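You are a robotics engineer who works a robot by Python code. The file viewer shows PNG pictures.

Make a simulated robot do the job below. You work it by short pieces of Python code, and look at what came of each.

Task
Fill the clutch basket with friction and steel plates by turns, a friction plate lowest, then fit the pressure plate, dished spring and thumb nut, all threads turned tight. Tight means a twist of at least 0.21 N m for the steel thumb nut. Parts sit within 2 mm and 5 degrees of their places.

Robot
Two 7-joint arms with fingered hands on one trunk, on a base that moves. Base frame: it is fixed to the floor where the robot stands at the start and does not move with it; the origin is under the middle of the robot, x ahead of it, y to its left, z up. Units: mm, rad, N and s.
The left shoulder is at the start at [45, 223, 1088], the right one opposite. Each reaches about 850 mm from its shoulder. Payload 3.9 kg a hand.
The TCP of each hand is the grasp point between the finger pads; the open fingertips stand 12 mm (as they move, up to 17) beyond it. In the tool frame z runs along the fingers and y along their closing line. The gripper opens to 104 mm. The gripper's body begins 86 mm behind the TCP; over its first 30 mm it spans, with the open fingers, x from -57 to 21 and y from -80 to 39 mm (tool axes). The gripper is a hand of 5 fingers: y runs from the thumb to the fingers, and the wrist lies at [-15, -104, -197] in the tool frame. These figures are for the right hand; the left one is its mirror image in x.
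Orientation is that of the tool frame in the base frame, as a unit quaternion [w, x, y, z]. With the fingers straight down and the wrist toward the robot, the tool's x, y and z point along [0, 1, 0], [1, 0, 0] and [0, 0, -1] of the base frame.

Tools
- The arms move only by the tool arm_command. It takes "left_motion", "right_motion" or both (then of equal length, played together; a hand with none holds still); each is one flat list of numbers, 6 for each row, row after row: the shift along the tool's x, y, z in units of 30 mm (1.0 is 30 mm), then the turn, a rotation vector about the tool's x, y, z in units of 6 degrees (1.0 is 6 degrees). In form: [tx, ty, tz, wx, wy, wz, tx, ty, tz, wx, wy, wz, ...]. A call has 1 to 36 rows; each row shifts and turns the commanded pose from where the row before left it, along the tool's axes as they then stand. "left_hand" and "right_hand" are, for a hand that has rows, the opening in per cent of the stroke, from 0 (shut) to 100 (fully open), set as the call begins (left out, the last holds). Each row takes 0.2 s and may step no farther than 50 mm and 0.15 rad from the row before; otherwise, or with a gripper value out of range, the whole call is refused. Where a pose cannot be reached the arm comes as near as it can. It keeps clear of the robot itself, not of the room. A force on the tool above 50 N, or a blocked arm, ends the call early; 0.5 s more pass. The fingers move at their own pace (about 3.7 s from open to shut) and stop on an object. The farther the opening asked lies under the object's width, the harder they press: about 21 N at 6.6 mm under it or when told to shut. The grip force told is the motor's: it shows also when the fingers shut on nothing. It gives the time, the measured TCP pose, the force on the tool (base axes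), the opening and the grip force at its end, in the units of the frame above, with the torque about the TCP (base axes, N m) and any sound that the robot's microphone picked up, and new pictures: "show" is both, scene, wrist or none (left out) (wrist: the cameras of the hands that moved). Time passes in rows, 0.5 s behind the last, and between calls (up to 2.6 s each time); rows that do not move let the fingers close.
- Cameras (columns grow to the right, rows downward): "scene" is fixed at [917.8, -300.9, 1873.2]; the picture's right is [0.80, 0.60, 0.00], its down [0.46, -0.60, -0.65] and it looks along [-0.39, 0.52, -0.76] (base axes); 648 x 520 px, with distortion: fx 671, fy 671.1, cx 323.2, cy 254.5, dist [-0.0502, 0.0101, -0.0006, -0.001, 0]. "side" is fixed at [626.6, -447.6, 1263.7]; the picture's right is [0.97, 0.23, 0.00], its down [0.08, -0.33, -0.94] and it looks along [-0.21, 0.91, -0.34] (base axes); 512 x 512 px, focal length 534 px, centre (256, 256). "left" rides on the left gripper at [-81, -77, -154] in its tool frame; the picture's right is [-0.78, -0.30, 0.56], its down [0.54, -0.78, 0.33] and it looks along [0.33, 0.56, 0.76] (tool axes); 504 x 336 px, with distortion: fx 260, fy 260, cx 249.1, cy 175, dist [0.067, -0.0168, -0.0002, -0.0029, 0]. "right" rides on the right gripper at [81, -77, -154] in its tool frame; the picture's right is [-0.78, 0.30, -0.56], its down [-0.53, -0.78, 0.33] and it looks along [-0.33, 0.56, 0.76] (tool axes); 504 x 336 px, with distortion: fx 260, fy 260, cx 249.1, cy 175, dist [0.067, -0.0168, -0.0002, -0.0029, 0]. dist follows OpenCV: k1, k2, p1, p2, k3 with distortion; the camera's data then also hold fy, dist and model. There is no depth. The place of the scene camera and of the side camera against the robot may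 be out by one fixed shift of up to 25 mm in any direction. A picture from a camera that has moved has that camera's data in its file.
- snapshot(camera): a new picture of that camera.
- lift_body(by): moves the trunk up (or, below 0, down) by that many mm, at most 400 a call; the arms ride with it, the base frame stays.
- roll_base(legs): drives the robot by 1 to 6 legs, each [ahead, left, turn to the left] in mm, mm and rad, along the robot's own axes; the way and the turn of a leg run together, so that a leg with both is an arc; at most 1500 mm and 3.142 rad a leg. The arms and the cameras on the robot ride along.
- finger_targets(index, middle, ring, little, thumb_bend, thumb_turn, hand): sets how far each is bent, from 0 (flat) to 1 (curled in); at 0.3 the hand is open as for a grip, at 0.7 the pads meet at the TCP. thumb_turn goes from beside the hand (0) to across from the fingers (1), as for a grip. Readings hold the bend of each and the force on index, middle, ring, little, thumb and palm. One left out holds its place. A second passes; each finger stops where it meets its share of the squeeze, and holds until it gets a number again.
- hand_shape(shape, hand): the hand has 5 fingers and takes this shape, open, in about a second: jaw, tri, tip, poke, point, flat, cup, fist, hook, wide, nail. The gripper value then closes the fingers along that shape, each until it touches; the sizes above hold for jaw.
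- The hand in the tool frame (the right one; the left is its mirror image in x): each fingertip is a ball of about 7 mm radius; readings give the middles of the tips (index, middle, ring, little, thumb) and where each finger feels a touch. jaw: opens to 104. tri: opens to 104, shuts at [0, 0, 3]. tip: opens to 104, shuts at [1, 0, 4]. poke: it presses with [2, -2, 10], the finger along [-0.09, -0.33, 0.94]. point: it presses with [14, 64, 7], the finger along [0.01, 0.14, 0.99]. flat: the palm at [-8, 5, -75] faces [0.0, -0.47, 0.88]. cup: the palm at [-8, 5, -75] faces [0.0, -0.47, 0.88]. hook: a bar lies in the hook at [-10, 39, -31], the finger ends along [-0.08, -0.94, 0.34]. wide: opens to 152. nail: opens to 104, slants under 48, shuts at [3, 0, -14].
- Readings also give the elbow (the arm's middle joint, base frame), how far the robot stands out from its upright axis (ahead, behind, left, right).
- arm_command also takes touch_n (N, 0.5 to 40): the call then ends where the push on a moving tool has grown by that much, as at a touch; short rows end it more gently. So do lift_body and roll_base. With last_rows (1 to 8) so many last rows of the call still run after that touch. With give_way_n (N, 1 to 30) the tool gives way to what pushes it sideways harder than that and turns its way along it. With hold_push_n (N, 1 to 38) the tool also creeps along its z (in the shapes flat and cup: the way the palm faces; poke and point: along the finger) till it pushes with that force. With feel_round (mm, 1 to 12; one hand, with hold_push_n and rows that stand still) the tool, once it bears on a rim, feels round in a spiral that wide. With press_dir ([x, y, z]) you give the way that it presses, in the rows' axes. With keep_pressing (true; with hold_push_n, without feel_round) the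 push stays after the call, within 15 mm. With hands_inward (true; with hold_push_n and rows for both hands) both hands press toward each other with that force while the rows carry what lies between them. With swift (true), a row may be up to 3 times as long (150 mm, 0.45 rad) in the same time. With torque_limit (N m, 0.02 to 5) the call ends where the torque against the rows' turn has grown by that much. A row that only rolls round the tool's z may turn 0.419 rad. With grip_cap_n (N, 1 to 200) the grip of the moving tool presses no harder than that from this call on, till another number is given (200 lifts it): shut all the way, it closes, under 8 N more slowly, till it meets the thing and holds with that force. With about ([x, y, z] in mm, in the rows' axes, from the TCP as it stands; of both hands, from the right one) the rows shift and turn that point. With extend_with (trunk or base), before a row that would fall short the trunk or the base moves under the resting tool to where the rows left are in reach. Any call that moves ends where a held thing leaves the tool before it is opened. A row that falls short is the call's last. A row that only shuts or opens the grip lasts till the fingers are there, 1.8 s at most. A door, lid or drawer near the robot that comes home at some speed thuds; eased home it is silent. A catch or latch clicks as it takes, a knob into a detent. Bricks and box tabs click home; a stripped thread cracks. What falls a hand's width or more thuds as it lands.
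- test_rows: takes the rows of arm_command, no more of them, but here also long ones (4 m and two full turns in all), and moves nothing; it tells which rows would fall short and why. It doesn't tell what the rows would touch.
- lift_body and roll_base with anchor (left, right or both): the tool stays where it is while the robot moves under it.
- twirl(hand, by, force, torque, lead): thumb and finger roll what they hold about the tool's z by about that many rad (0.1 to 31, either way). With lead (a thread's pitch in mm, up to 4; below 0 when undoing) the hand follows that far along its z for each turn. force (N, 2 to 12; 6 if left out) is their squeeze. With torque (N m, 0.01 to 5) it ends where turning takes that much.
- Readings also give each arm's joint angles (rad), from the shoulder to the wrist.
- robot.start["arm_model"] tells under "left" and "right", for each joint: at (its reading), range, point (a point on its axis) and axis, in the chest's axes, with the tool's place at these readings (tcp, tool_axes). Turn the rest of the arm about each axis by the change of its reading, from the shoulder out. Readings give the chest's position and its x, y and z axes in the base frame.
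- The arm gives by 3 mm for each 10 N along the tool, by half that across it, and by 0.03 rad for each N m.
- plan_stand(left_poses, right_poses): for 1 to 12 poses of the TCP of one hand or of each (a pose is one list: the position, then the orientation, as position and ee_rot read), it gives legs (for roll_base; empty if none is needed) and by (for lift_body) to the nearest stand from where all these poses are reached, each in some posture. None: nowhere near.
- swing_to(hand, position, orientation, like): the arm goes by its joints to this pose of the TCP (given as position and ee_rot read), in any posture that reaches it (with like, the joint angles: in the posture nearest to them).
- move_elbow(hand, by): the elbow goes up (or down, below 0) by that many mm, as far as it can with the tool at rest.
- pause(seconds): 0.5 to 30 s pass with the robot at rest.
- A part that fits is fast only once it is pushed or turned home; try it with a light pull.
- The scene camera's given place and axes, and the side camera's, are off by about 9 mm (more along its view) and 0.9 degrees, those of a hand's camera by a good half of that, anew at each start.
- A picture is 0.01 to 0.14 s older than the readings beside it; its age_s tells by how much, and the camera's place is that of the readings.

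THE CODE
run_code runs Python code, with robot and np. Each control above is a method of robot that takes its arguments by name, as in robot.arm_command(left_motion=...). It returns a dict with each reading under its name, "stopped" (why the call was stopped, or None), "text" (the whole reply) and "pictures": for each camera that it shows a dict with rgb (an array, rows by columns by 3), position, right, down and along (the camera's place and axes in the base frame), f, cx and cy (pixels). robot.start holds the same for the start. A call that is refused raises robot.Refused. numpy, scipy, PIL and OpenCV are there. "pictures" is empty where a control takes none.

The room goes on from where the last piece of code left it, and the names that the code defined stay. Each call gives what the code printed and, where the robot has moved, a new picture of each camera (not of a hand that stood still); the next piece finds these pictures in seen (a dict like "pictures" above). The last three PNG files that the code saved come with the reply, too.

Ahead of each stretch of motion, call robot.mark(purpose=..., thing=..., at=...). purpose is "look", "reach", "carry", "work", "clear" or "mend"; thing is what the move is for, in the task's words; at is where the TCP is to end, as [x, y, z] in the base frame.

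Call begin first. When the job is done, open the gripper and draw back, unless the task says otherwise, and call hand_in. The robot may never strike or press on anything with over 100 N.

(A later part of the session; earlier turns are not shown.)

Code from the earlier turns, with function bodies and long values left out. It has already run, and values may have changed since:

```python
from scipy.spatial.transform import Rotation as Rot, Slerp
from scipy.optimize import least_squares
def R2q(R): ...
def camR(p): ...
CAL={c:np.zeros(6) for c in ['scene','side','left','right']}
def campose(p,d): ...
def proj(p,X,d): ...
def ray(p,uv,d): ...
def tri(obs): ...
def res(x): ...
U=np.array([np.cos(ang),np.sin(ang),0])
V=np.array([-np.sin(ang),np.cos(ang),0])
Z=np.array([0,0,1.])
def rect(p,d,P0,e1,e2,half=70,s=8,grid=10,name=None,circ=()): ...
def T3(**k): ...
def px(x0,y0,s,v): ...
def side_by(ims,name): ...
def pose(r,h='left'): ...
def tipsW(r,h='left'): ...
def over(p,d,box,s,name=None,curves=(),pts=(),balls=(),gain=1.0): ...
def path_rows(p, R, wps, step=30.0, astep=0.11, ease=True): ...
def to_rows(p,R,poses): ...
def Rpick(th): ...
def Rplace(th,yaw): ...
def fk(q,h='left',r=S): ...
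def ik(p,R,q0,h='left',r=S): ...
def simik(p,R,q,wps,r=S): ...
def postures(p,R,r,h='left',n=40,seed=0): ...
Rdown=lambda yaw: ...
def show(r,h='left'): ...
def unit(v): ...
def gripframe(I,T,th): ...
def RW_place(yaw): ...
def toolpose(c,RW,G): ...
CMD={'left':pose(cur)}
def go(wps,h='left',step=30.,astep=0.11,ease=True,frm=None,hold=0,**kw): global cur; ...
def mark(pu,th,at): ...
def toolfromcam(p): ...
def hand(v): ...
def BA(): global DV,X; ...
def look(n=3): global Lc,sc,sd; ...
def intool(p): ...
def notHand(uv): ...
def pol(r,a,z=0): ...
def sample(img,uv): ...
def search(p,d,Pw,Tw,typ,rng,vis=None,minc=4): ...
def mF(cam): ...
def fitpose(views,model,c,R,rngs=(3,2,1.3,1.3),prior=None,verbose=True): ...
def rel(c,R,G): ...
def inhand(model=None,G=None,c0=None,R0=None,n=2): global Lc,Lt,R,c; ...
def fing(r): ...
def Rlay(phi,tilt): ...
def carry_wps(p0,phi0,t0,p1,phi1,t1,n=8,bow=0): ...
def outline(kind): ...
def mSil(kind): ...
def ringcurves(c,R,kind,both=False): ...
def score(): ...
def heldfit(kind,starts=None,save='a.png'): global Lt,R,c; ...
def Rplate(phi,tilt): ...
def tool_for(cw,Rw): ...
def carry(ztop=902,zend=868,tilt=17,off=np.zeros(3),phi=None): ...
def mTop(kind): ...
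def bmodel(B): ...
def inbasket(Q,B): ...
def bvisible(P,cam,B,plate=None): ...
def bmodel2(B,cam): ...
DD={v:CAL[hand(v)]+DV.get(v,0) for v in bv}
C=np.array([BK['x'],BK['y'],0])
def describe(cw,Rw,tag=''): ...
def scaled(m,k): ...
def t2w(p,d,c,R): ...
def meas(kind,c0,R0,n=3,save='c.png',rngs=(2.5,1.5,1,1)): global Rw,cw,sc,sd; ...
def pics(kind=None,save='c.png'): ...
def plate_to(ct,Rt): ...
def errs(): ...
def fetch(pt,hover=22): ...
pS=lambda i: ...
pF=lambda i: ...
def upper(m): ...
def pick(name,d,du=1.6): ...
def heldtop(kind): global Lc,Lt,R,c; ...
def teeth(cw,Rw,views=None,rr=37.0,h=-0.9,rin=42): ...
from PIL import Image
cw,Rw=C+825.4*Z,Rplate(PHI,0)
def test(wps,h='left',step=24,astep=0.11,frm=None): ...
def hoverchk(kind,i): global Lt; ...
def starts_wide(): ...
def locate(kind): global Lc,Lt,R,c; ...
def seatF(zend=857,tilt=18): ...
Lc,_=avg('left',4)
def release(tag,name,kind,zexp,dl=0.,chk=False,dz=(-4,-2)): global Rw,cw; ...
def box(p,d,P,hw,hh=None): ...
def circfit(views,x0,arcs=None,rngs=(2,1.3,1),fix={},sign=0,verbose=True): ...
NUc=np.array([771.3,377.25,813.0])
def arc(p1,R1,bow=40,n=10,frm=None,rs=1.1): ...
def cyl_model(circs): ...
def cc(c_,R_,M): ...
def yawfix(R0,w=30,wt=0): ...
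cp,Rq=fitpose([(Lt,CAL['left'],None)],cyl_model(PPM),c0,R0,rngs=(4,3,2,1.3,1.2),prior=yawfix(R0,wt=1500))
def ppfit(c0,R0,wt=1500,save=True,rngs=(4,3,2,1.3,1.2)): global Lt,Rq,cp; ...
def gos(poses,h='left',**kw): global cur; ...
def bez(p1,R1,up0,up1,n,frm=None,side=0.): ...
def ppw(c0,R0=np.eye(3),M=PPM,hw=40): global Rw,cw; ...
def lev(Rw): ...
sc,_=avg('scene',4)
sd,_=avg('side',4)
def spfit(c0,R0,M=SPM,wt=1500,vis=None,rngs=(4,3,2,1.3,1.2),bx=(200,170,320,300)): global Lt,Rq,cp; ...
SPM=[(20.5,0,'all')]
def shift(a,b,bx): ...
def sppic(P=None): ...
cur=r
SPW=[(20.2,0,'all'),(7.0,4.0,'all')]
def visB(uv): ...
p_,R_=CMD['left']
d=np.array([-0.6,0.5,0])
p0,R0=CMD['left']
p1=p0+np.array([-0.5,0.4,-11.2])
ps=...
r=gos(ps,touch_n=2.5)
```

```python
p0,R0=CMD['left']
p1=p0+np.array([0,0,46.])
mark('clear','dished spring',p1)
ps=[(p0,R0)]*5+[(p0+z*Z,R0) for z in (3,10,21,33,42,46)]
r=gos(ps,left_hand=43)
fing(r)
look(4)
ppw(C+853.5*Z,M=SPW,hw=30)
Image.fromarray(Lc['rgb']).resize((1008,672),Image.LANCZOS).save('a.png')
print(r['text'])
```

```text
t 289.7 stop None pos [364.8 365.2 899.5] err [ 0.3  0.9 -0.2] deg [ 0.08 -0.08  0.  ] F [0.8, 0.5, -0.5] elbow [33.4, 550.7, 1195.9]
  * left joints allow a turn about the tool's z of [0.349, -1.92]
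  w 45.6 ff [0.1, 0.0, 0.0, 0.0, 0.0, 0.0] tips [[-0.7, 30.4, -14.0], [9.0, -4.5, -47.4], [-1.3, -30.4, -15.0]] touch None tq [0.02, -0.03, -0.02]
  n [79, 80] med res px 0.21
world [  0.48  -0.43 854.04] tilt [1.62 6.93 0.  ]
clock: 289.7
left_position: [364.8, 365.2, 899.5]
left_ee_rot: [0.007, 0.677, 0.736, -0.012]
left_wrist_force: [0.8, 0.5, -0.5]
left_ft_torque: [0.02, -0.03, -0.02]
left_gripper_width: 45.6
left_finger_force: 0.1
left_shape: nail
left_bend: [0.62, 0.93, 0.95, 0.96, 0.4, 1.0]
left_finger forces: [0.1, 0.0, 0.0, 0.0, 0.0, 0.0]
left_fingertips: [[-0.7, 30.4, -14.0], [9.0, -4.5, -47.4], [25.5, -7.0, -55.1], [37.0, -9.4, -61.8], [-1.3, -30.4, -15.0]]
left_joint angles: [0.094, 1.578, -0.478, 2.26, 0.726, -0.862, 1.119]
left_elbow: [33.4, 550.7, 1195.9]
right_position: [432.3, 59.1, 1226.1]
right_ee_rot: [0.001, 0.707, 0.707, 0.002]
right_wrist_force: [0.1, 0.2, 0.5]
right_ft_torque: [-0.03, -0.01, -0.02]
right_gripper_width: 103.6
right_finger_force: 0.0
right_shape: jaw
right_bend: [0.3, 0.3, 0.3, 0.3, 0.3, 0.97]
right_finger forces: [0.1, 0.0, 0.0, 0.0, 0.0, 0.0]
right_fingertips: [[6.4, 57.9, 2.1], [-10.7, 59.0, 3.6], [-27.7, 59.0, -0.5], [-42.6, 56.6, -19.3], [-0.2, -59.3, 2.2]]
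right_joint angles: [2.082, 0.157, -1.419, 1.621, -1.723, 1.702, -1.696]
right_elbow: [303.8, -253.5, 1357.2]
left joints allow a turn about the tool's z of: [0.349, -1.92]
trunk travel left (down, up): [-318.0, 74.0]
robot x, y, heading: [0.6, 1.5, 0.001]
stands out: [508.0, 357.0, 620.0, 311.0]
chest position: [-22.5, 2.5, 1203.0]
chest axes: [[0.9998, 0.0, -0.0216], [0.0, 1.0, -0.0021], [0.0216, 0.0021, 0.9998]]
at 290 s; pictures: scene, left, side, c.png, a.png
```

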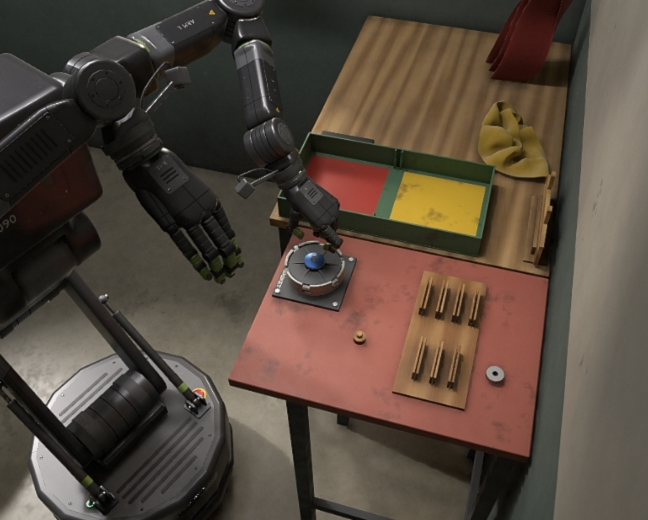

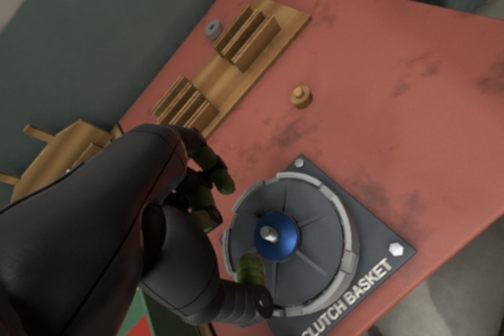

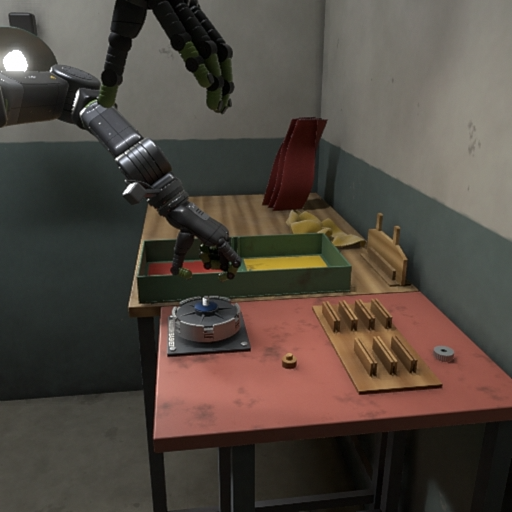

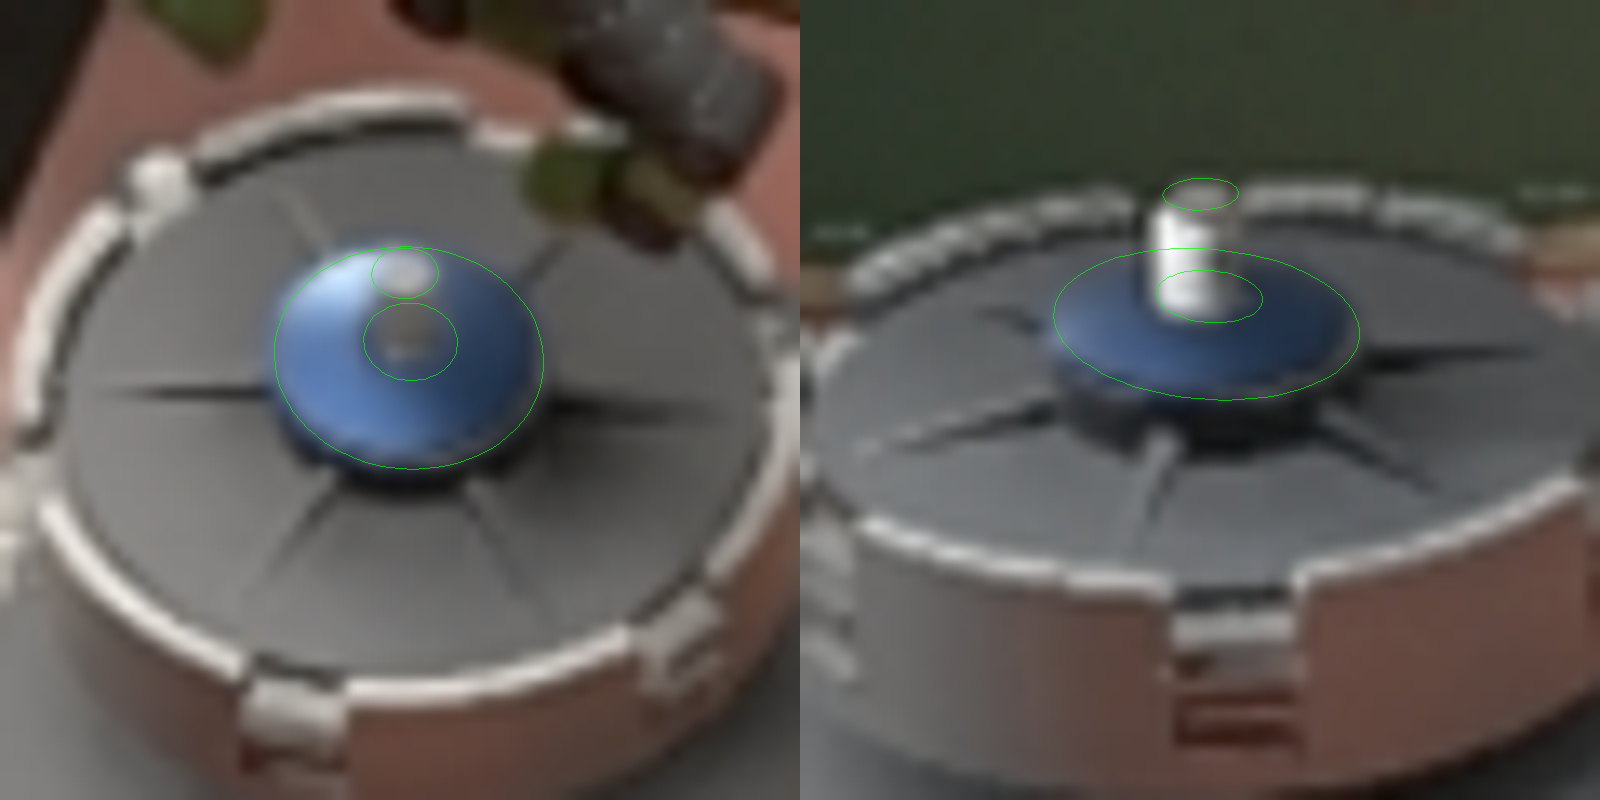

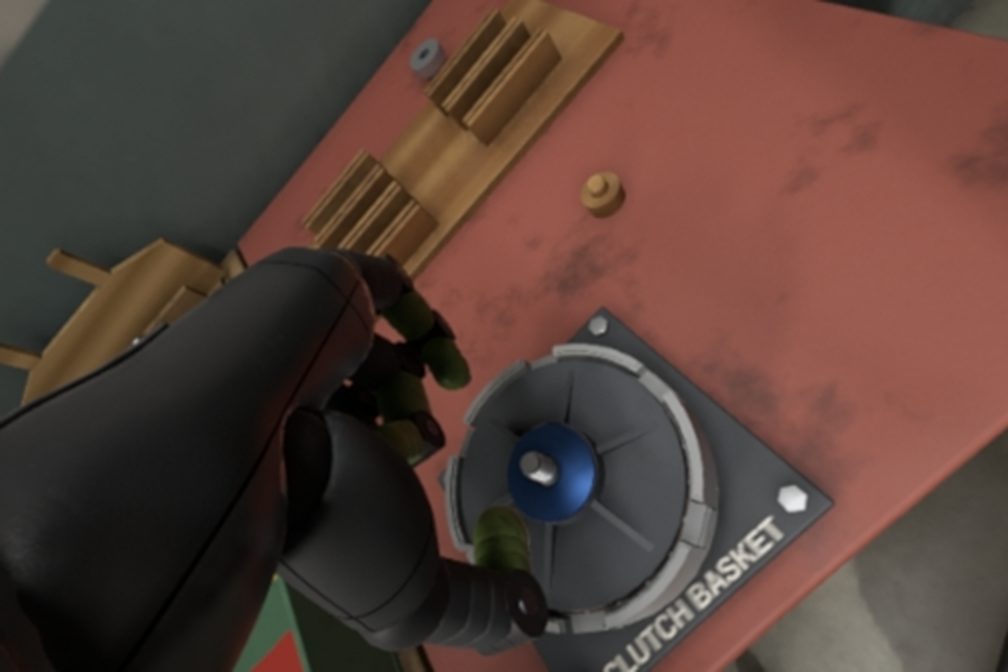

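```python
def blue(p):
    q=dict(p); f=p['f64']; b=(f[...,2]-f[...,0])/(f.sum(2)+30)*600
    q['f64']=np.repeat(b[...,None],3,2); return q
FV=[(sc,DD['scene']),(sd,DD['side'])]
BV=[(blue(sc),DD['scene']),(blue(sd),DD['side'])]
x=circfit(BV,[C[0]-1,C[1],853.5,20.2],sign=-1); print(x[:2]-C[:2])
x=circfit(BV,[C[0]-1,C[1],853.5,20.2],sign=-1,fix={2:853.5}); print(x[:2]-C[:2])
xs=circfit(FV,[C[0],C[1],872.5,5],fix={2:872.5,3:5}); print('stud',xs[:2]-C[:2])
xw=circfit([(blue(Lc),CAL['left'])],[C[0]-1,C[1],853.5,20.2],sign=-1,fix={2:854}); print('wrist',xw[:2]-C[:2])
cv=[x[:3]+pol(x[3],np.arange(0,361,10.)),C+pol(20.8,np.arange(0,361,10.),852.7),C+pol(5,np.arange(0,361,20.),872.5)]
side_by([over(sc,DD['scene'],box(sc,DD['scene'],x[:3],22),12,curves=cv,gain=1.3),over(sd,DD['side'],box(sd,DD['side'],x[:3],22),12,curves=cv,gain=1.3),over(Lc,CAL['left'],box(Lc,CAL['left'],x[:3],33),8,curves=cv,gain=1.8)],'c.png')
n=circfit(FV,[*NUc,16],sign=-1)
side_by([over(sc,DD['scene'],box(sc,DD['scene'],NUc,22),12,gain=1.3),over(sd,DD['side'],box(sd,DD['side'],NUc,22),12,gain=1.3),over(Lc,CAL['left'],box(Lc,CAL['left'],NUc,22),12,gain=1.8)],'a.png')
import json
print(json.dumps(robot.start['arm_model']['left']))
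```

```text
circ [362.98 364.5  853.25  20.52] [47, 51] 0.14
[-2.062  0.09 ]
   circ [363.16 364.17 853.5   20.51] [46, 51] 0.13
[-1.884 -0.244]
   circ [363.8  363.6  872.48   4.94] [54, 41] 0.18
stud [-1.24  -0.813]
   circ [366.53 366.96 854.    20.03] [48] 0.2
wrist [1.486 2.551]
   circ [771.31 377.11 813.12  15.98] [60, 60] 0.1
{"at": [0.49585, 1.47498, 0.36006, 2.00626, 1.52297, -1.69, 0.40177], "range": [[-1.15192, 2.96706], [-0.40143, 2.56563], [-2.56563, 2.56563], [0.03491, 2.51327], [-2.86234, 2.86234], [-2.00713, 2.00713], [-3.00197, 3.00197]], "point": [[39.0, 151.1, 0.9], [39.0, 220.6, 1.0], [43.5, 318.4, -7.0], [67.0, 547.4, -10.7], [129.0, 527.9, 63.7], [247.3, 447.6, 211.5], [285.5, 447.7, 171.9]], "axis": [[0.0003, -1.0, -0.0022], [0.8792, -0.0008, 0.4765], [-0.0454, -0.9956, 0.082], [0.7537, -0.0879, -0.6513], [-0.5753, 0.3907, -0.7186], [-0.2812, -0.9195, -0.2748], [-0.6942, -0.0028, 0.7198]], "slides": [false, false, false, false, false, false, false], "tcp": [374.9, 433.3, 28.3], "tool_axes": [[-0.0003, 1.0, 0.0036], [0.9926, -0.0002, 0.1212], [0.1212, 0.0036, -0.9926]]}
at 290 s; pictures: c.png, a.png
```

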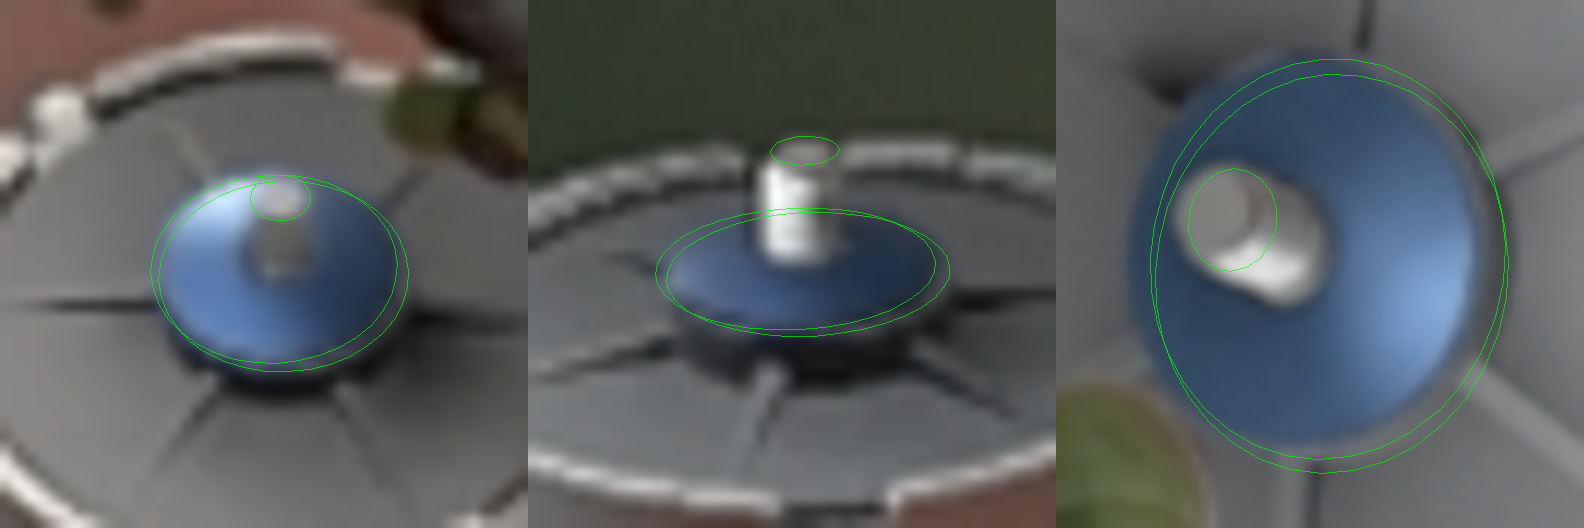

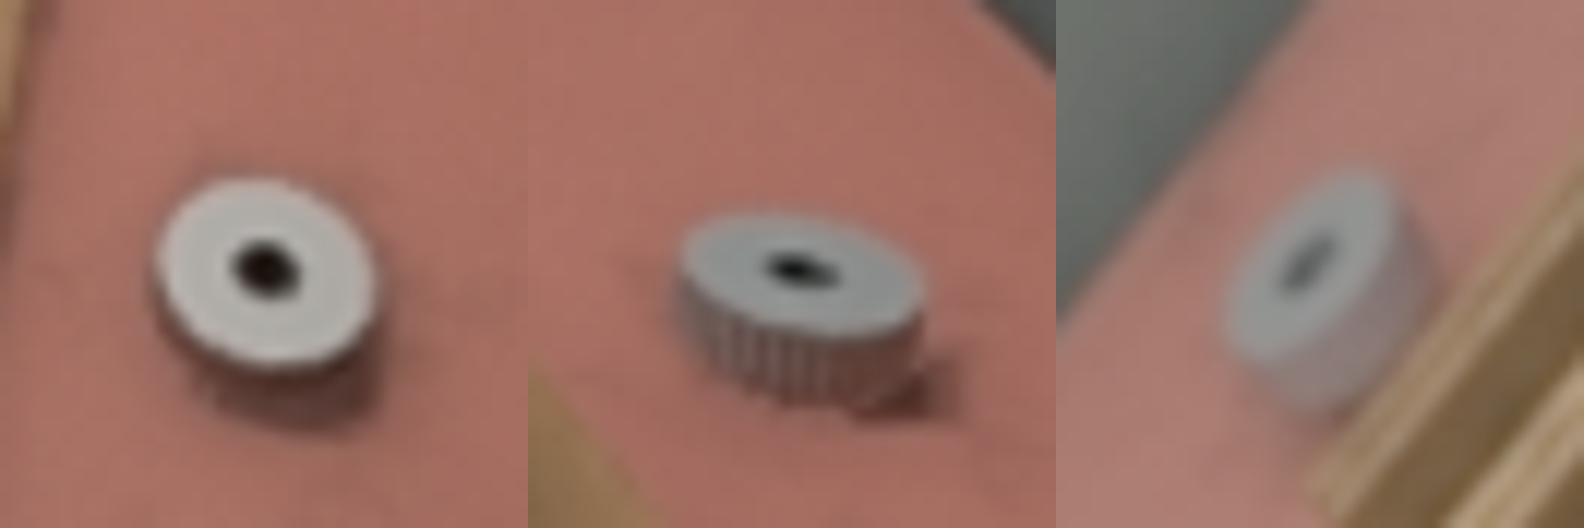

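```python
look(12)
FV=[(sc,DD['scene']),(sd,DD['side'])]
P=C+860*Z
side_by([over(sc,DD['scene'],box(sc,DD['scene'],P,15),18,gain=1.2),over(sd,DD['side'],box(sd,DD['side'],P,15),18,gain=1.2),over(Lc,CAL['left'],box(Lc,CAL['left'],P,27),10,gain=2.0)],'c.png')
# stud top in the wrist camera
xt=circfit([(Lc,CAL['left'])],[C[0]+1.2,C[1]+1.5,872.5,4.5],fix={2:872.5},arcs='far'); print(xt[:2]-C[:2])
xt=circfit([(blue(Lc),CAL['left'])],[C[0]+1.2,C[1]+1.5,872.5,4.5],fix={2:872.5},arcs='far',sign=1); print(xt[:2]-C[:2])
print(campose(Lc,CAL['left'])[1]-C, campose(sc,DD['scene'])[1]-C, campose(sd,DD['side'])[1]-C)
# lateral profiles across the stud and the spring
for nm,p,d in (('left',Lc,CAL['left']),('scene',sc,DD['scene']),('side',sd,DD['side'])):
    v=unit((C-campose(p,d)[1])*[1,1,0]); l=np.cross(Z,v)
    print(nm,'lateral',l.round(2))
    for z in (868,865,862):
        s=np.arange(-9,9.01,0.1); I=sample(blue(p)['f64'],proj(p,C+z*Z+s[:,None]*l,d)[None])[0,:,0]; g=np.gradient(I)
        a=s[:90][g[:90].argmin()]; b=s[90:][g[90:].argmax()]; print('  stud z',z,round(a,1),round(b,1),'mid',round((a+b)/2,2))
    s=np.arange(-27,27.01,0.1); I=sample(blue(p)['f64'],proj(p,C+853.8*Z+s[:,None]*l,d)[None])[0,:,0]; g=np.gradient(I)
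    a=s[:130][g[:130].argmax()]; b=s[-130:][g[-130:].argmin()]; print('  spring',round(a,1),round(b,1),'mid',round((a+b)/2,2))
```

```text
circ [365.9  365.62 872.5    4.86] [31] 0.11
[0.854 1.202]
   circ [365.97 365.63 872.5    5.5 ] [31] 0.1
[0.925 1.22 ]
[ -66.851  -81.053 1056.645] [ 557.333 -660.65  1877.378] [ 277.508 -809.958 1265.806]
left lateral [-0.77  0.64  0.  ]
  stud z 868 -5.6 6.3 mid 0.35
  stud z 865 -5.3 6.5 mid 0.6
  stud z 862 -5.5 6.8 mid 0.65
  spring -19.1 20.2 mid 0.55
scene lateral [-0.76 -0.64  0.  ]
  stud z 868 -5.1 3.0 mid -1.05
  stud z 865 -5.5 3.3 mid -1.1
  stud z 862 -6.1 4.7 mid -0.7
  spring -18.7 20.9 mid 1.1
side lateral [-0.95 -0.32  0.  ]
  stud z 868 -6.6 -0.0 mid -3.3
  stud z 865 -5.4 7.3 mid 0.95
  stud z 862 -5.2 7.4 mid 1.1
  spring -18.6 23.1 mid 2.25
at 290 s; pictures: c.png
```

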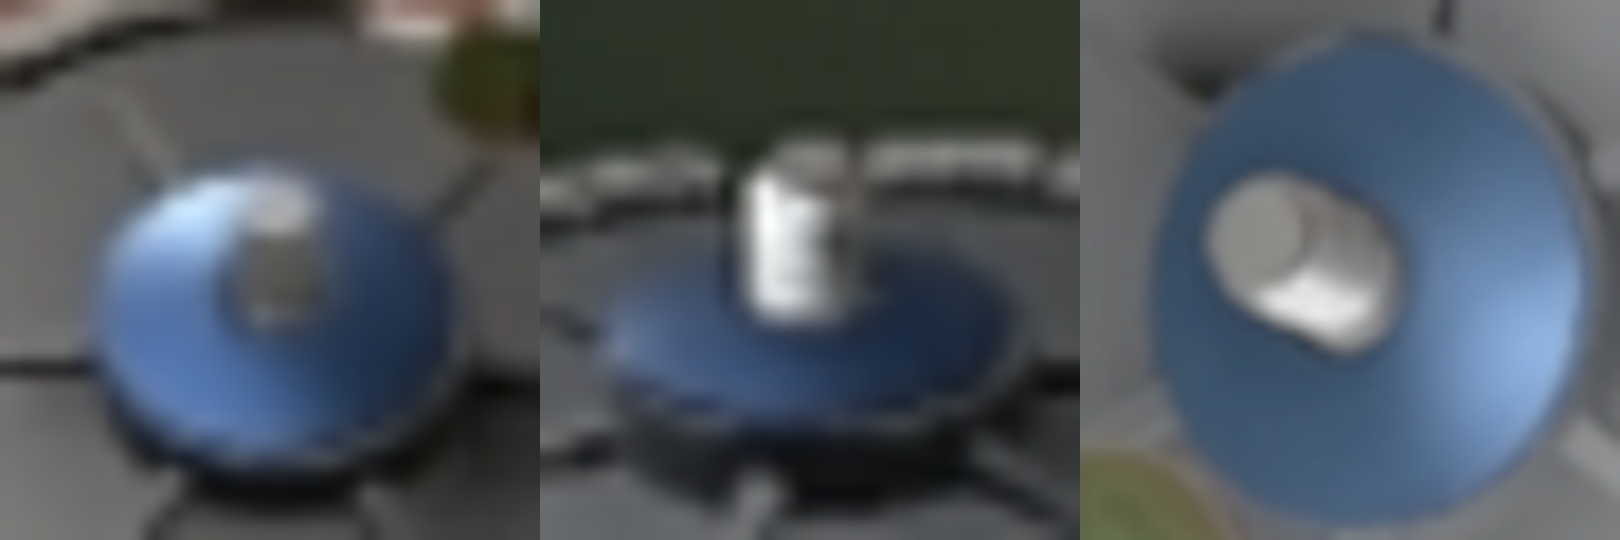

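```python
def PQ(p,R): return [float(x) for x in p]+[float(x) for x in R2q(R)]
for yn in (0,15,30):
    for yb in (None,5,40,80):
        L=[PQ([NUc[0],NUc[1],810],Rdown(yn)),PQ([NUc[0],NUc[1],870],Rdown(yn))]
        if yb is not None: L+=[PQ([C[0],C[1],865],Rdown(yb)),PQ([C[0],C[1],905],Rdown(yb))]
        t=robot.plan_stand(left_poses=L); print(yn,yb,t['text'][:200].replace('\n',' | '))
AM=robot.start['arm_model']['left']
def fk(q,chest=None,pts=False):
    cp_,ca=chest if chest is not None else (np.array(cur['chest position']),np.array(cur['chest axes']).T)
    R=np.eye(3); t=np.zeros(3); PP=[]
    for i in range(7):
        a=np.array(AM['axis'][i]); p=np.array(AM['point'][i]); PP.append(R@p+t)
        Ri=Rot.from_rotvec(a/np.linalg.norm(a)*(q[i]-AM['at'][i])).as_matrix()
        t=R@(p-Ri@p)+t; R=R@Ri
    P=R@np.array(AM['tcp'])+t; RR=R@np.array(AM['tool_axes']).T
    if pts: return cp_+np.array(PP)@ca.T
    return cp_+ca@P, ca@RR
q=np.array(cur['left_joint angles']); print(fk(q),pose(cur)); print(fk(q,pts=True))
print(robot.start['chest position'],robot.start['chest axes'],robot.start['stands out'],robot.start.get('trunk travel left (down, up)'))
Image.fromarray(np.clip(sc['f64']*1.6,0,255).astype(np.uint8)).resize((1296,1040),Image.LANCZOS).save('a.png')
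```

```text
0 None legs: [[150.0, 75.0, 0.0]] | by: -100.0
0 5 legs: [[150.0, 0.0, 0.0]] | by: -300.0
0 40 legs: [[75.0, 0.0, 0.0], [0.0, 0.0, -0.262]] | by: -300.0
0 80 legs: [[75.0, 75.0, 0.0]] | by: -300.0
15 None legs: [[150.0, 0.0, 0.0]] | by: -100.0
15 5 legs: [[75.0, 0.0, 0.0]] | by: -300.0
15 40 legs: [[75.0, 0.0, 0.0]] | by: -300.0
15 80 legs: [[75.0, 75.0, 0.0]] | by: -300.0
30 None legs: [[150.0, 0.0, 0.0]] | by: -100.0
30 5 legs: [[75.0, 0.0, 0.0]] | by: -300.0
30 40 legs: [[75.0, 0.0, 0.0]] | by: -300.0
30 80 legs: [[75.0, 75.0, 0.0]] | by: -300.0
(array([365.286, 363.65 , 901.444]), array([[-0.084,  0.996, -0.006],
       [ 0.996,  0.084, -0.025],
       [-0.025, -0.008, -1.   ]])) (array([364.8, 365.2, 899.5]), array([[-0.083,  0.996, -0.006],
       [ 0.996,  0.083, -0.027],
       [-0.027, -0.008, -1.   ]]))
[[  16.512  153.602 1202.74 ]
 [  16.491  223.102 1202.691]
 [  16.481  321.329 1203.429]
 [  34.714  550.756 1197.229]
 [ 115.064  504.956 1162.5  ]
 [ 261.076  374.764 1099.108]
 [ 293.804  376.397 1054.906]]
[5.7, 2.2, 1091.3] [[0.9926, -0.0003, -0.1212], [0.0, 1.0, -0.0023], [0.1212, 0.0022, 0.9926]] [509.0, 412.0, 619.0, 308.0] [-208.0, 183.0]
at 290 s; pictures: scene, side, a.png
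```

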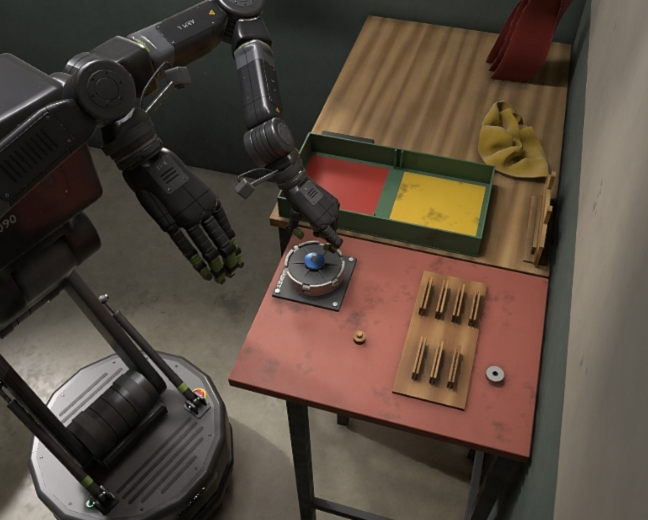

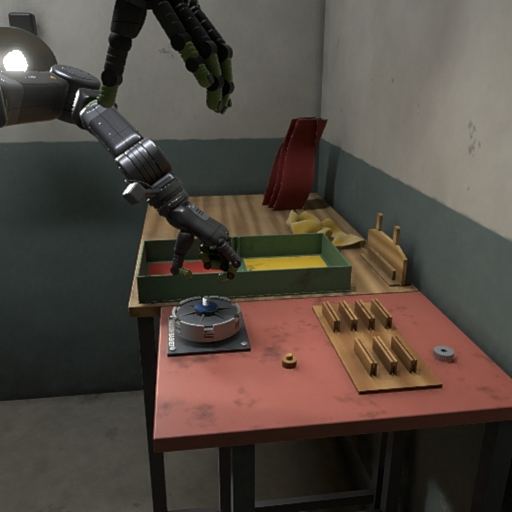

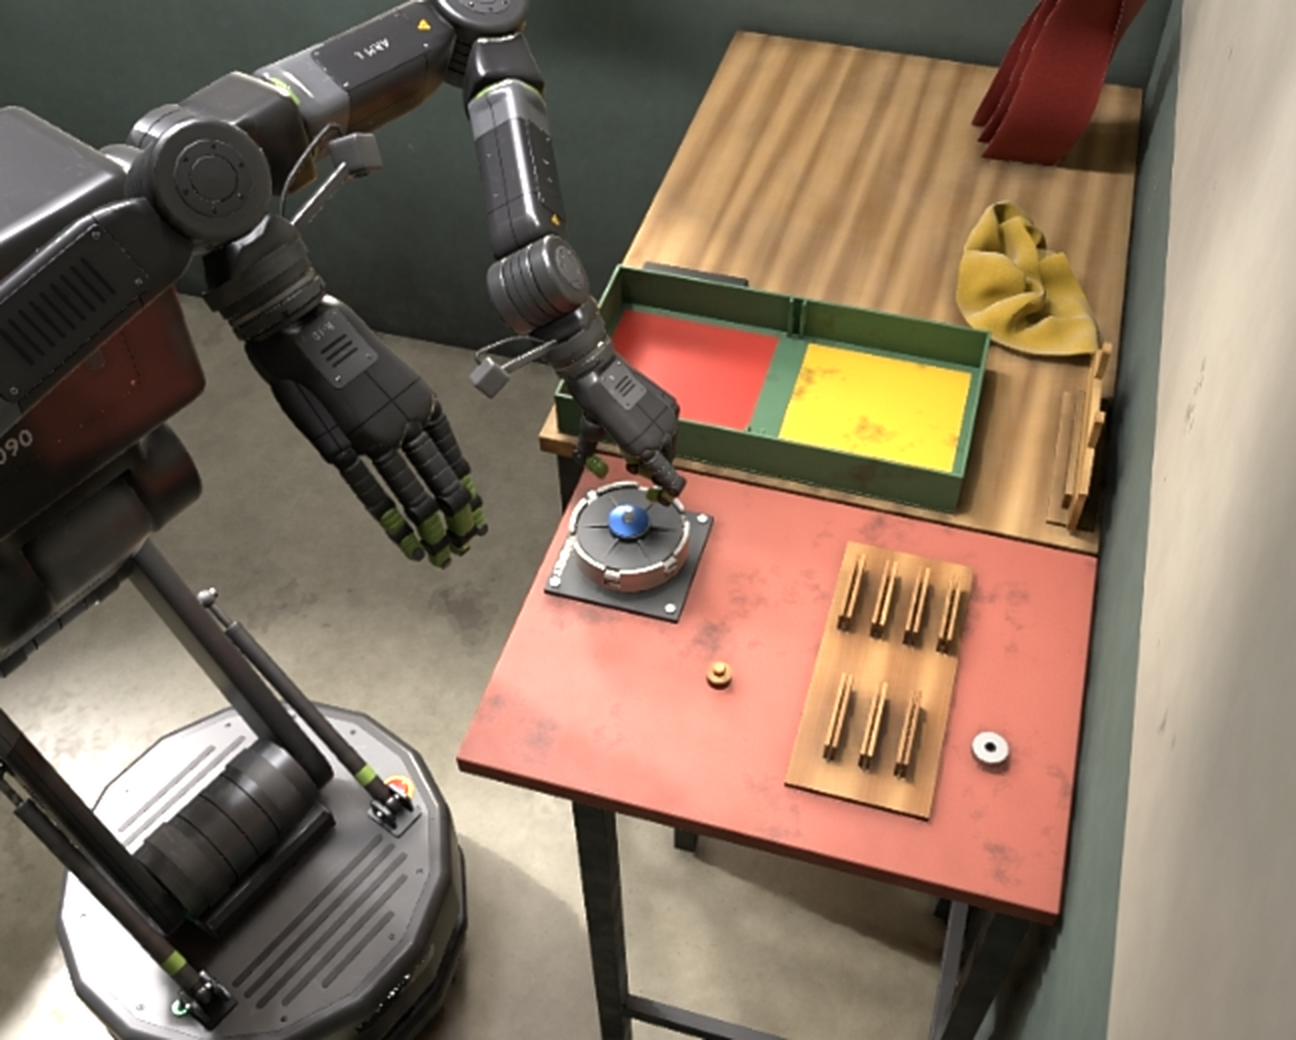

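```python
def bp(u,z,p=None,d=None):
    p=p or sc; d=d if d is not None else DD['scene']
    s=least_squares(lambda x:proj(p,np.array([[x[0],x[1],z]]),d)[0]-np.array(u),[300,200.]); return np.r_[s.x,z]
for nm,u,z in (('leftleg foot',(676/2,848/2),0),('leftleg foot',(697/2,852/2),0),('farleft foot',(936/2,915/2),0),('table corner',(460/2,757/2),797.8)):
    P=bp(u,z); print(nm,P.round(0),'U,V',round(P@U),round(P@V))
for z in (150,200,250,300):
    print(z,[bp((a/2,b/2),z)[:2].round(0).tolist() for a,b in ((60,910),(140,750),(360,715),(440,800),(450,910),(390,985),(100,1030))])
for z in (300,400,500,600,700):
    print('near leg',z,[ (round(bp((a/2,b/2),z)@U),round(bp((a/2,b/2),z)@V)) for a,b in ((575,805),(603,1035))])
lo=np.array(AM['range'])[:,0]; hi=np.array(AM['range'])[:,1]
def ik(P,R,chest,q0,m=0.0):
    def f(q):
        a,b=fk(q,chest); return np.r_[(a-P),200*Rot.from_matrix(b@R.T).as_rotvec(),0.3*(q-q0),0.8*np.maximum(0,0.4-(q-lo))/0.4,0.8*np.maximum(0,0.4-(hi-q))/0.4]
    s=least_squares(f,np.clip(q0,lo+m+1e-3,hi-m-1e-3),bounds=(lo+m,hi-m)); return s.x,np.linalg.norm(s.fun[:6])
def chest_at(dx,dy,th,dz):
    s=-dz/111.7; c=np.array([-22.5+28.2*s,2.4,1203+dz]); Rz=Rot.from_rotvec([0,0,th]).as_matrix()
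    return Rz@c+[dx,dy,0], Rz@Rot.from_rotvec([0,0.0216+0.1*s,0]).as_matrix()
q0=np.array(cur['left_joint angles'])
for st in ((0,0,0,0),(120,0,0,0),(130,-60,0,0),(80,0,0,-110),(90,-50,0,-110),(60,0,-0.3,0),(110,-30,0,-50)):
    ch=chest_at(*st); print(st)
    for nm,P,y in (('nut',[NUc[0],NUc[1],812],15),('stud',[C[0],C[1],870],0),('stud',[C[0],C[1],870],30),('stud',[C[0],C[1],870],60),('stud',[C[0],C[1],900],60),('stud',[C[0],C[1],885],90)):
        q,e=ik(np.array(P),Rdown(y),ch,q0); print('   ',nm,y,q.round(2),round(e,1),'elbow',fk(q,ch,True)[3].round(0))
```

```text
leftleg foot [362. 448.   0.] U,V 499 287
leftleg foot [391. 462.   0.] U,V 531 290
farleft foot [731. 592.   0.] U,V 895 289
table corner [387.  84. 798.] U,V 392 -62
150 [[-208.0, -202.0], [-322.0, 29.0], [-103.0, 273.0], [92.0, 242.0], [218.0, 129.0], [227.0, 4.0], [-29.0, -272.0]]
200 [[-175.0, -205.0], [-286.0, 19.0], [-74.0, 257.0], [116.0, 227.0], [238.0, 116.0], [247.0, -5.0], [-2.0, -272.0]]
250 [[-142.0, -208.0], [-250.0, 10.0], [-44.0, 240.0], [140.0, 211.0], [259.0, 104.0], [267.0, -14.0], [26.0, -273.0]]
300 [[-110.0, -210.0], [-214.0, 0.0], [-14.0, 224.0], [164.0, 196.0], [279.0, 92.0], [287.0, -22.0], [53.0, -274.0]]
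near leg 300 [(396, 166), (523, -109)]
near leg 400 [(419, 117), (538, -140)]
near leg 500 [(442, 68), (552, -172)]
near leg 600 [(464, 19), (567, -204)]
near leg 700 [(487, -30), (581, -236)]
(0, 0, 0, 0)
    nut 15 [ 1.21  0.22 -0.27  0.13  0.24 -0.54  0.15] 49.8 elbow [ 321.  289. 1101.]
    stud 0 [ 0.06  1.52 -0.52  2.21  0.64 -0.8   1.04] 0.0 elbow [  35.  550. 1176.]
    stud 30 [ 0.17  1.27 -0.53  2.27  0.46 -1.37  1.44] 0.0 elbow [  49.  533. 1101.]
    stud 60 [ 0.77  1.19 -1.14  2.21  0.56 -1.75  2.01] 0.0 elbow [ 118.  520. 1108.]
    stud 60 [ 0.95  1.23 -1.25  2.25  0.65 -1.78  2.02] 0.0 elbow [ 123.  525. 1132.]
    stud 90 [ 1.55  1.05 -1.94  2.07  1.05 -1.79  2.65] 0.0 elbow [ 196.  498. 1189.]
(120, 0, 0, 0)
    nut 15 [ 0.93  0.58 -0.8   0.92  0.63 -0.92  0.52] 0.0 elbow [ 366.  392. 1041.]
    stud 0 [ 0.25  1.88 -1.15  2.49 -0.02 -0.63  1.71] 0.0 elbow [ 126.  540. 1286.]
    stud 30 [ 1.6   1.71 -2.3   2.51  0.29 -1.16  1.72] 17.4 elbow [ 104.  549. 1190.]
    stud 60 [ 1.54  1.37 -2.23  2.51  0.53 -1.65  2.38] 11.6 elbow [ 215.  541. 1188.]
    stud 60 [ 1.81  1.38 -2.35  2.51  0.71 -1.66  2.32] 24.7 elbow [ 215.  542. 1207.]
    stud 90 [ 1.07  1.28 -1.57  2.46  0.86 -1.99  2.77] 0.0 elbow [ 234.  532. 1149.]
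(130, -60, 0, 0)
    nut 15 [ 0.92  0.65 -0.75  0.85  0.74 -0.87  0.36] 0.0 elbow [ 366.  351. 1048.]
    stud 0 [ 0.6   1.98 -1.48  2.35  0.02 -0.37  1.58] 0.0 elbow [  87.  472. 1298.]
    stud 30 [ 0.22  1.9  -1.15  2.48  0.08 -0.9   2.07] 0.0 elbow [ 137.  478. 1294.]
    stud 60 [ 0.03  1.72 -0.79  2.5   0.42 -1.4   2.3 ] 0.0 elbow [ 160.  489. 1238.]
    stud 60 [ 1.72  1.76 -2.21  2.51  0.55 -1.53  1.96] 10.9 elbow [ 101.  488. 1186.]
    stud 90 [ 0.38  1.5  -0.87  2.44  0.76 -1.84  2.54] 0.0 elbow [ 172.  489. 1172.]
(80, 0, 0, -110)
    nut 15 [ 1.17  0.63 -0.75  1.04  0.67 -1.17  0.48] 0.0 elbow [369. 404. 968.]
    stud 0 [ 0.25  2.37 -0.81  2.51  0.33 -0.22  1.78] 17.3 elbow [ 108.  462. 1314.]
    stud 30 [-0.06  2.57 -0.5   2.51  0.65 -0.43  2.23] 40.4 elbow [ 190.  409. 1352.]
    stud 60 [-0.98  1.7   1.01  2.51  1.09 -1.83  2.08] 33.2 elbow [ 183.  545. 1108.]
    stud 60 [-0.97  1.69  1.15  2.51  1.2  -1.9   2.03] 33.1 elbow [ 178.  546. 1109.]
    stud 90 [-0.43  2.16  0.35  2.51  1.45 -1.62  2.81] 3.3 elbow [ 238.  491. 1240.]
(90, -50, 0, -110)
    nut 15 [ 1.16  0.7  -0.72  1.01  0.74 -1.13  0.38] 0.0 elbow [366. 373. 971.]
    stud 0 [ 0.76  2.25 -1.16  2.48  1.05 -0.36  0.82] 0.0 elbow [  25.  438. 1248.]
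    stud 30 [ 2.56  2.19 -2.21  2.51  0.94 -1.63  0.84] 21.7 elbow [ 29. 449. 946.]
    stud 60 [ 0.01  2.35 -0.4   2.51  1.06 -0.97  2.27] 24.8 elbow [ 178.  412. 1310.]
    stud 60 [ 0.19  2.32 -0.4   2.51  1.22 -1.05  2.08] 24.7 elbow [ 137.  418. 1308.]
    stud 90 [-0.09  2.03 -0.03  2.51  1.31 -1.61  2.62] 0.7 elbow [ 183.  466. 1229.]
(60, 0, -0.3, 0)
    nut 15 [ 0.77  0.88 -0.66  0.93  0.73 -0.88  0.55] 0.0 elbow [ 368.  393. 1055.]
    stud 0 [ 0.61  2.06 -1.68  2.46 -0.24 -0.59  1.99] 0.0 elbow [ 155.  516. 1316.]
    stud 30 [ 1.56  2.09 -2.27  2.51  0.27 -1.11  1.67] 13.2 elbow [  85.  531. 1195.]
    stud 60 [ 1.53  1.75 -2.23  2.51  0.49 -1.6   2.33] 11.1 elbow [ 196.  532. 1195.]
    stud 60 [ 1.85  1.85 -2.33  2.51  0.63 -1.7   2.12] 24.4 elbow [ 168.  534. 1171.]
    stud 90 [ 0.07  1.63 -0.65  2.47  0.93 -1.78  2.87] 0.0 elbow [ 253.  517. 1211.]
(110, -30, 0, -50)
    nut 15 [ 1.01  0.66 -0.75  1.    0.69 -1.02  0.45] 0.0 elbow [ 364.  384. 1008.]
    stud 0 [ 0.57  2.08 -1.26  2.5   0.3  -0.43  1.45] 0.0 elbow [  75.  488. 1281.]
    stud 30 [-0.19  2.26 -0.69  2.51  0.15 -0.69  2.41] 24.8 elbow [ 203.  454. 1339.]
    stud 60 [-0.49  2.3  -0.22  2.51  0.78 -1.07  2.63] 25.2 elbow [ 269.  439. 1325.]
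    stud 60 [-0.33  2.39 -0.27  2.51  0.95 -0.96  2.51] 31.7 elbow [ 247.  419. 1363.]
    stud 90 [ 1.34  1.45 -1.6   2.51  0.99 -1.99  2.62] 1.4 elbow [ 197.  516. 1134.]
at 290 s; pictures: none, as the robot has not moved
```

```python
for st in ((140,-90,0,0),(155,-120,0,0),(175,-150,0,0),(190,-120,0.15,0),(225,-110,0.3,0)):
    ch=chest_at(*st); print(st,'leg clr',round(np.hypot(465-st[0],140-st[1])-275),'U',round(np.array([st[0],st[1],0])@U)); q=q0
    for nm,P,y in (('nut',[NUc[0],NUc[1],812],25),('mid',[560,370,900],25),('stud',[C[0],C[1],900],25),('stud',[C[0],C[1],885],50),('stud',[C[0],C[1],885],25),('stud',[C[0],C[1],870],10),('stud',[C[0],C[1],870],-15)):
        q,e=ik(np.array(P),Rdown(y),ch,q); print('   ',nm,y,q.round(2),round(e,1),'elbow',fk(q,ch,True)[3].round(0))
    Rz=Rot.from_rotvec([0,0,st[2]]).as_matrix(); H=np.array([[490,59,1226],[373,59,1226],[328,44,1423],[355,140,1380],[304,-253,1357]])@Rz.T+[st[0],st[1],0]
    print('    right hand in scene',proj(sc,H[:4],DD['scene']).round(0).tolist(),'side',proj(sd,H[:2],DD['side']).round(0).tolist(),'elbow',H[4].round(0))
```

```text
(140, -90, 0, 0) leg clr 123 U 98
    nut 25 [ 0.91  0.68 -0.74  0.86  0.64 -0.9   0.55] 0.0 elbow [ 370.  328. 1048.]
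    mid 25 [ 0.62  1.49 -0.9   1.97  0.78 -0.99  1.18] 0.0 elbow [ 191.  458. 1175.]
    stud 25 [ 0.81  2.06 -1.57  2.45  0.3  -0.68  1.65] 0.0 elbow [  61.  432. 1299.]
    stud 50 [ 0.86  1.88 -1.59  2.49  0.36 -1.14  2.  ] 0.0 elbow [  96.  451. 1258.]
    stud 25 [ 0.77  2.01 -1.59  2.43  0.21 -0.68  1.73] 0.0 elbow [  73.  437. 1293.]
    stud 10 [ 0.74  2.01 -1.62  2.34  0.08 -0.43  1.61] 0.0 elbow [  75.  437. 1295.]
    stud -15 [ 0.59  2.03 -1.5   2.19 -0.07 -0.01  1.46] 0.0 elbow [  90.  436. 1311.]
    right hand in scene [[272.0, 371.0], [197.0, 319.0], [122.0, 190.0], [215.0, 180.0]] side [[366.0, 115.0], [215.0, 111.0]] elbow [ 444. -343. 1357.]
(155, -120, 0, 0) leg clr 130 U 101
    nut 25 [ 0.88  0.73 -0.72  0.87  0.69 -0.88  0.5 ] 0.0 elbow [ 372.  313. 1050.]
    mid 25 [-0.09  0.94  0.26  1.95  0.65 -1.34  0.59] 0.0 elbow [ 169.  372. 1015.]
    stud 25 [-0.72  0.48  0.95  2.39  0.79 -1.36  0.25] 0.0 elbow [-11. 269. 987.]
    stud 50 [-0.55  0.39  0.78  2.45  0.37 -1.57  0.61] 0.0 elbow [ 21. 240. 945.]
    stud 25 [-0.68  0.43  0.92  2.37  0.75 -1.35  0.19] 0.0 elbow [ -7. 254. 973.]
    stud 10 [-0.73  0.46  0.93  2.26  0.97 -1.24 -0.12] 0.0 elbow [-15. 263. 986.]
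    stud -15 [-0.73  0.56  0.97  2.11  1.31 -1.3  -0.61] 0.0 elbow [ -4. 291. 999.]
    right hand in scene [[264.0, 397.0], [188.0, 342.0], [108.0, 214.0], [206.0, 201.0]] side [[387.0, 120.0], [222.0, 115.0]] elbow [ 459. -373. 1357.]
(175, -150, 0, 0) leg clr 135 U 109
    nut 25 [ 0.83  0.8  -0.69  0.9   0.75 -0.86  0.45] 0.0 elbow [ 374.  300. 1052.]
    mid 25 [ 0.65  1.67 -1.05  1.93  0.86 -0.74  1.12] 0.0 elbow [ 190.  401. 1223.]
    stud 25 [ 0.97  2.21 -1.74  2.31  0.43 -0.43  1.38] 0.0 elbow [  44.  348. 1305.]
    stud 50 [ 1.11  2.1  -1.84  2.39  0.38 -0.9   1.77] 0.0 elbow [  58.  366. 1268.]
    stud 25 [ 0.94  2.16 -1.78  2.29  0.29 -0.43  1.51] 0.0 elbow [  56.  355. 1301.]
    stud 10 [ 0.89  2.13 -1.79  2.19  0.19 -0.18  1.4 ] 0.0 elbow [  68.  361. 1302.]
    stud -15 [ 0.73  2.09 -1.67  2.03  0.01  0.22  1.3 ] 0.0 elbow [  95.  367. 1313.]
    right hand in scene [[260.0, 427.0], [182.0, 369.0], [98.0, 242.0], [199.0, 226.0]] side [[420.0, 126.0], [238.0, 120.0]] elbow [ 479. -403. 1357.]
(190, -120, 0.15, 0) leg clr 103 U 134
    nut 25 [ 0.93  0.61 -0.78  0.88  0.66 -0.9   0.48] 0.0 elbow [ 371.  311. 1044.]
    mid 25 [ 0.63  1.4  -0.86  1.96  0.8  -0.99  1.01] 0.0 elbow [ 175.  428. 1154.]
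    stud 25 [ 0.82  2.03 -1.53  2.39  0.4  -0.57  1.44] 0.0 elbow [  39.  389. 1292.]
    stud 50 [ 0.88  1.88 -1.57  2.45  0.37 -1.03  1.85] 0.0 elbow [  66.  409. 1256.]
    stud 25 [ 0.77  1.99 -1.54  2.37  0.29 -0.57  1.54] 0.0 elbow [  51.  395. 1288.]
    stud 10 [ 0.69  1.98 -1.52  2.27  0.22 -0.31  1.4 ] 0.0 elbow [  60.  398. 1292.]
    stud -15 [ 0.39  1.99 -1.29  2.11  0.04  0.11  1.31] 0.0 elbow [  91.  401. 1313.]
    right hand in scene [[320.0, 361.0], [234.0, 320.0], [164.0, 196.0], [246.0, 178.0]] side [[414.0, 111.0], [268.0, 109.0]] elbow [ 528. -325. 1357.]
(225, -110, 0.3, 0) leg clr 72 U 170
    nut 25 [ 0.96  0.48 -0.84  0.91  0.62 -0.92  0.48] 0.0 elbow [ 370.  314. 1038.]
    mid 25 [ 0.64  1.21 -0.79  1.97  0.76 -1.11  0.89] 0.0 elbow [ 168.  422. 1108.]
    stud 25 [ 0.72  1.92 -1.37  2.41  0.45 -0.61  1.35] 0.0 elbow [  28.  392. 1278.]
    stud 50 [ 0.75  1.76 -1.39  2.46  0.38 -1.08  1.78] 0.0 elbow [  54.  411. 1238.]
    stud 25 [ 0.66  1.89 -1.36  2.38  0.35 -0.6   1.44] 0.0 elbow [  37.  398. 1273.]
    stud 10 [ 0.53  1.89 -1.3   2.28  0.35 -0.34  1.23] 0.0 elbow [  47.  400. 1279.]
    stud -15 [ 0.04  1.97 -0.91  2.13  0.17  0.09  1.18] 0.0 elbow [  94.  406. 1315.]
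    right hand in scene [[369.0, 319.0], [277.0, 292.0], [217.0, 172.0], [282.0, 151.0]] side [[421.0, 103.0], [297.0, 103.0]] elbow [ 590. -262. 1357.]
at 290 s; pictures: none, as the robot has not moved
```

```python
pr=robot.snapshot(camera='right')['pictures']['right']
im=Image.fromarray(np.clip(pr['rgb']*1.6,0,255).astype(np.uint8)).resize((1512,1008),Image.LANCZOS)
from PIL import ImageDraw
dr=ImageDraw.Draw(im)
def pj(P):
    d=P-np.array(pr['position']); a=d@np.array(pr['along']); return np.c_[d@np.array(pr['right'])/a*pr['f']+pr['cx'],d@np.array(pr['down'])/a*pr['f']+pr['cy']]*3
for c,col in (((0,0),'yellow'),((160,-115),'lime')):
    dr.line([tuple(u) for u in pj(np.array([*c,0])+pol(275,np.arange(0,361,10.),250))],fill=col)
im.save('a.png')
```

```text
at 290 s; pictures: a.png
```

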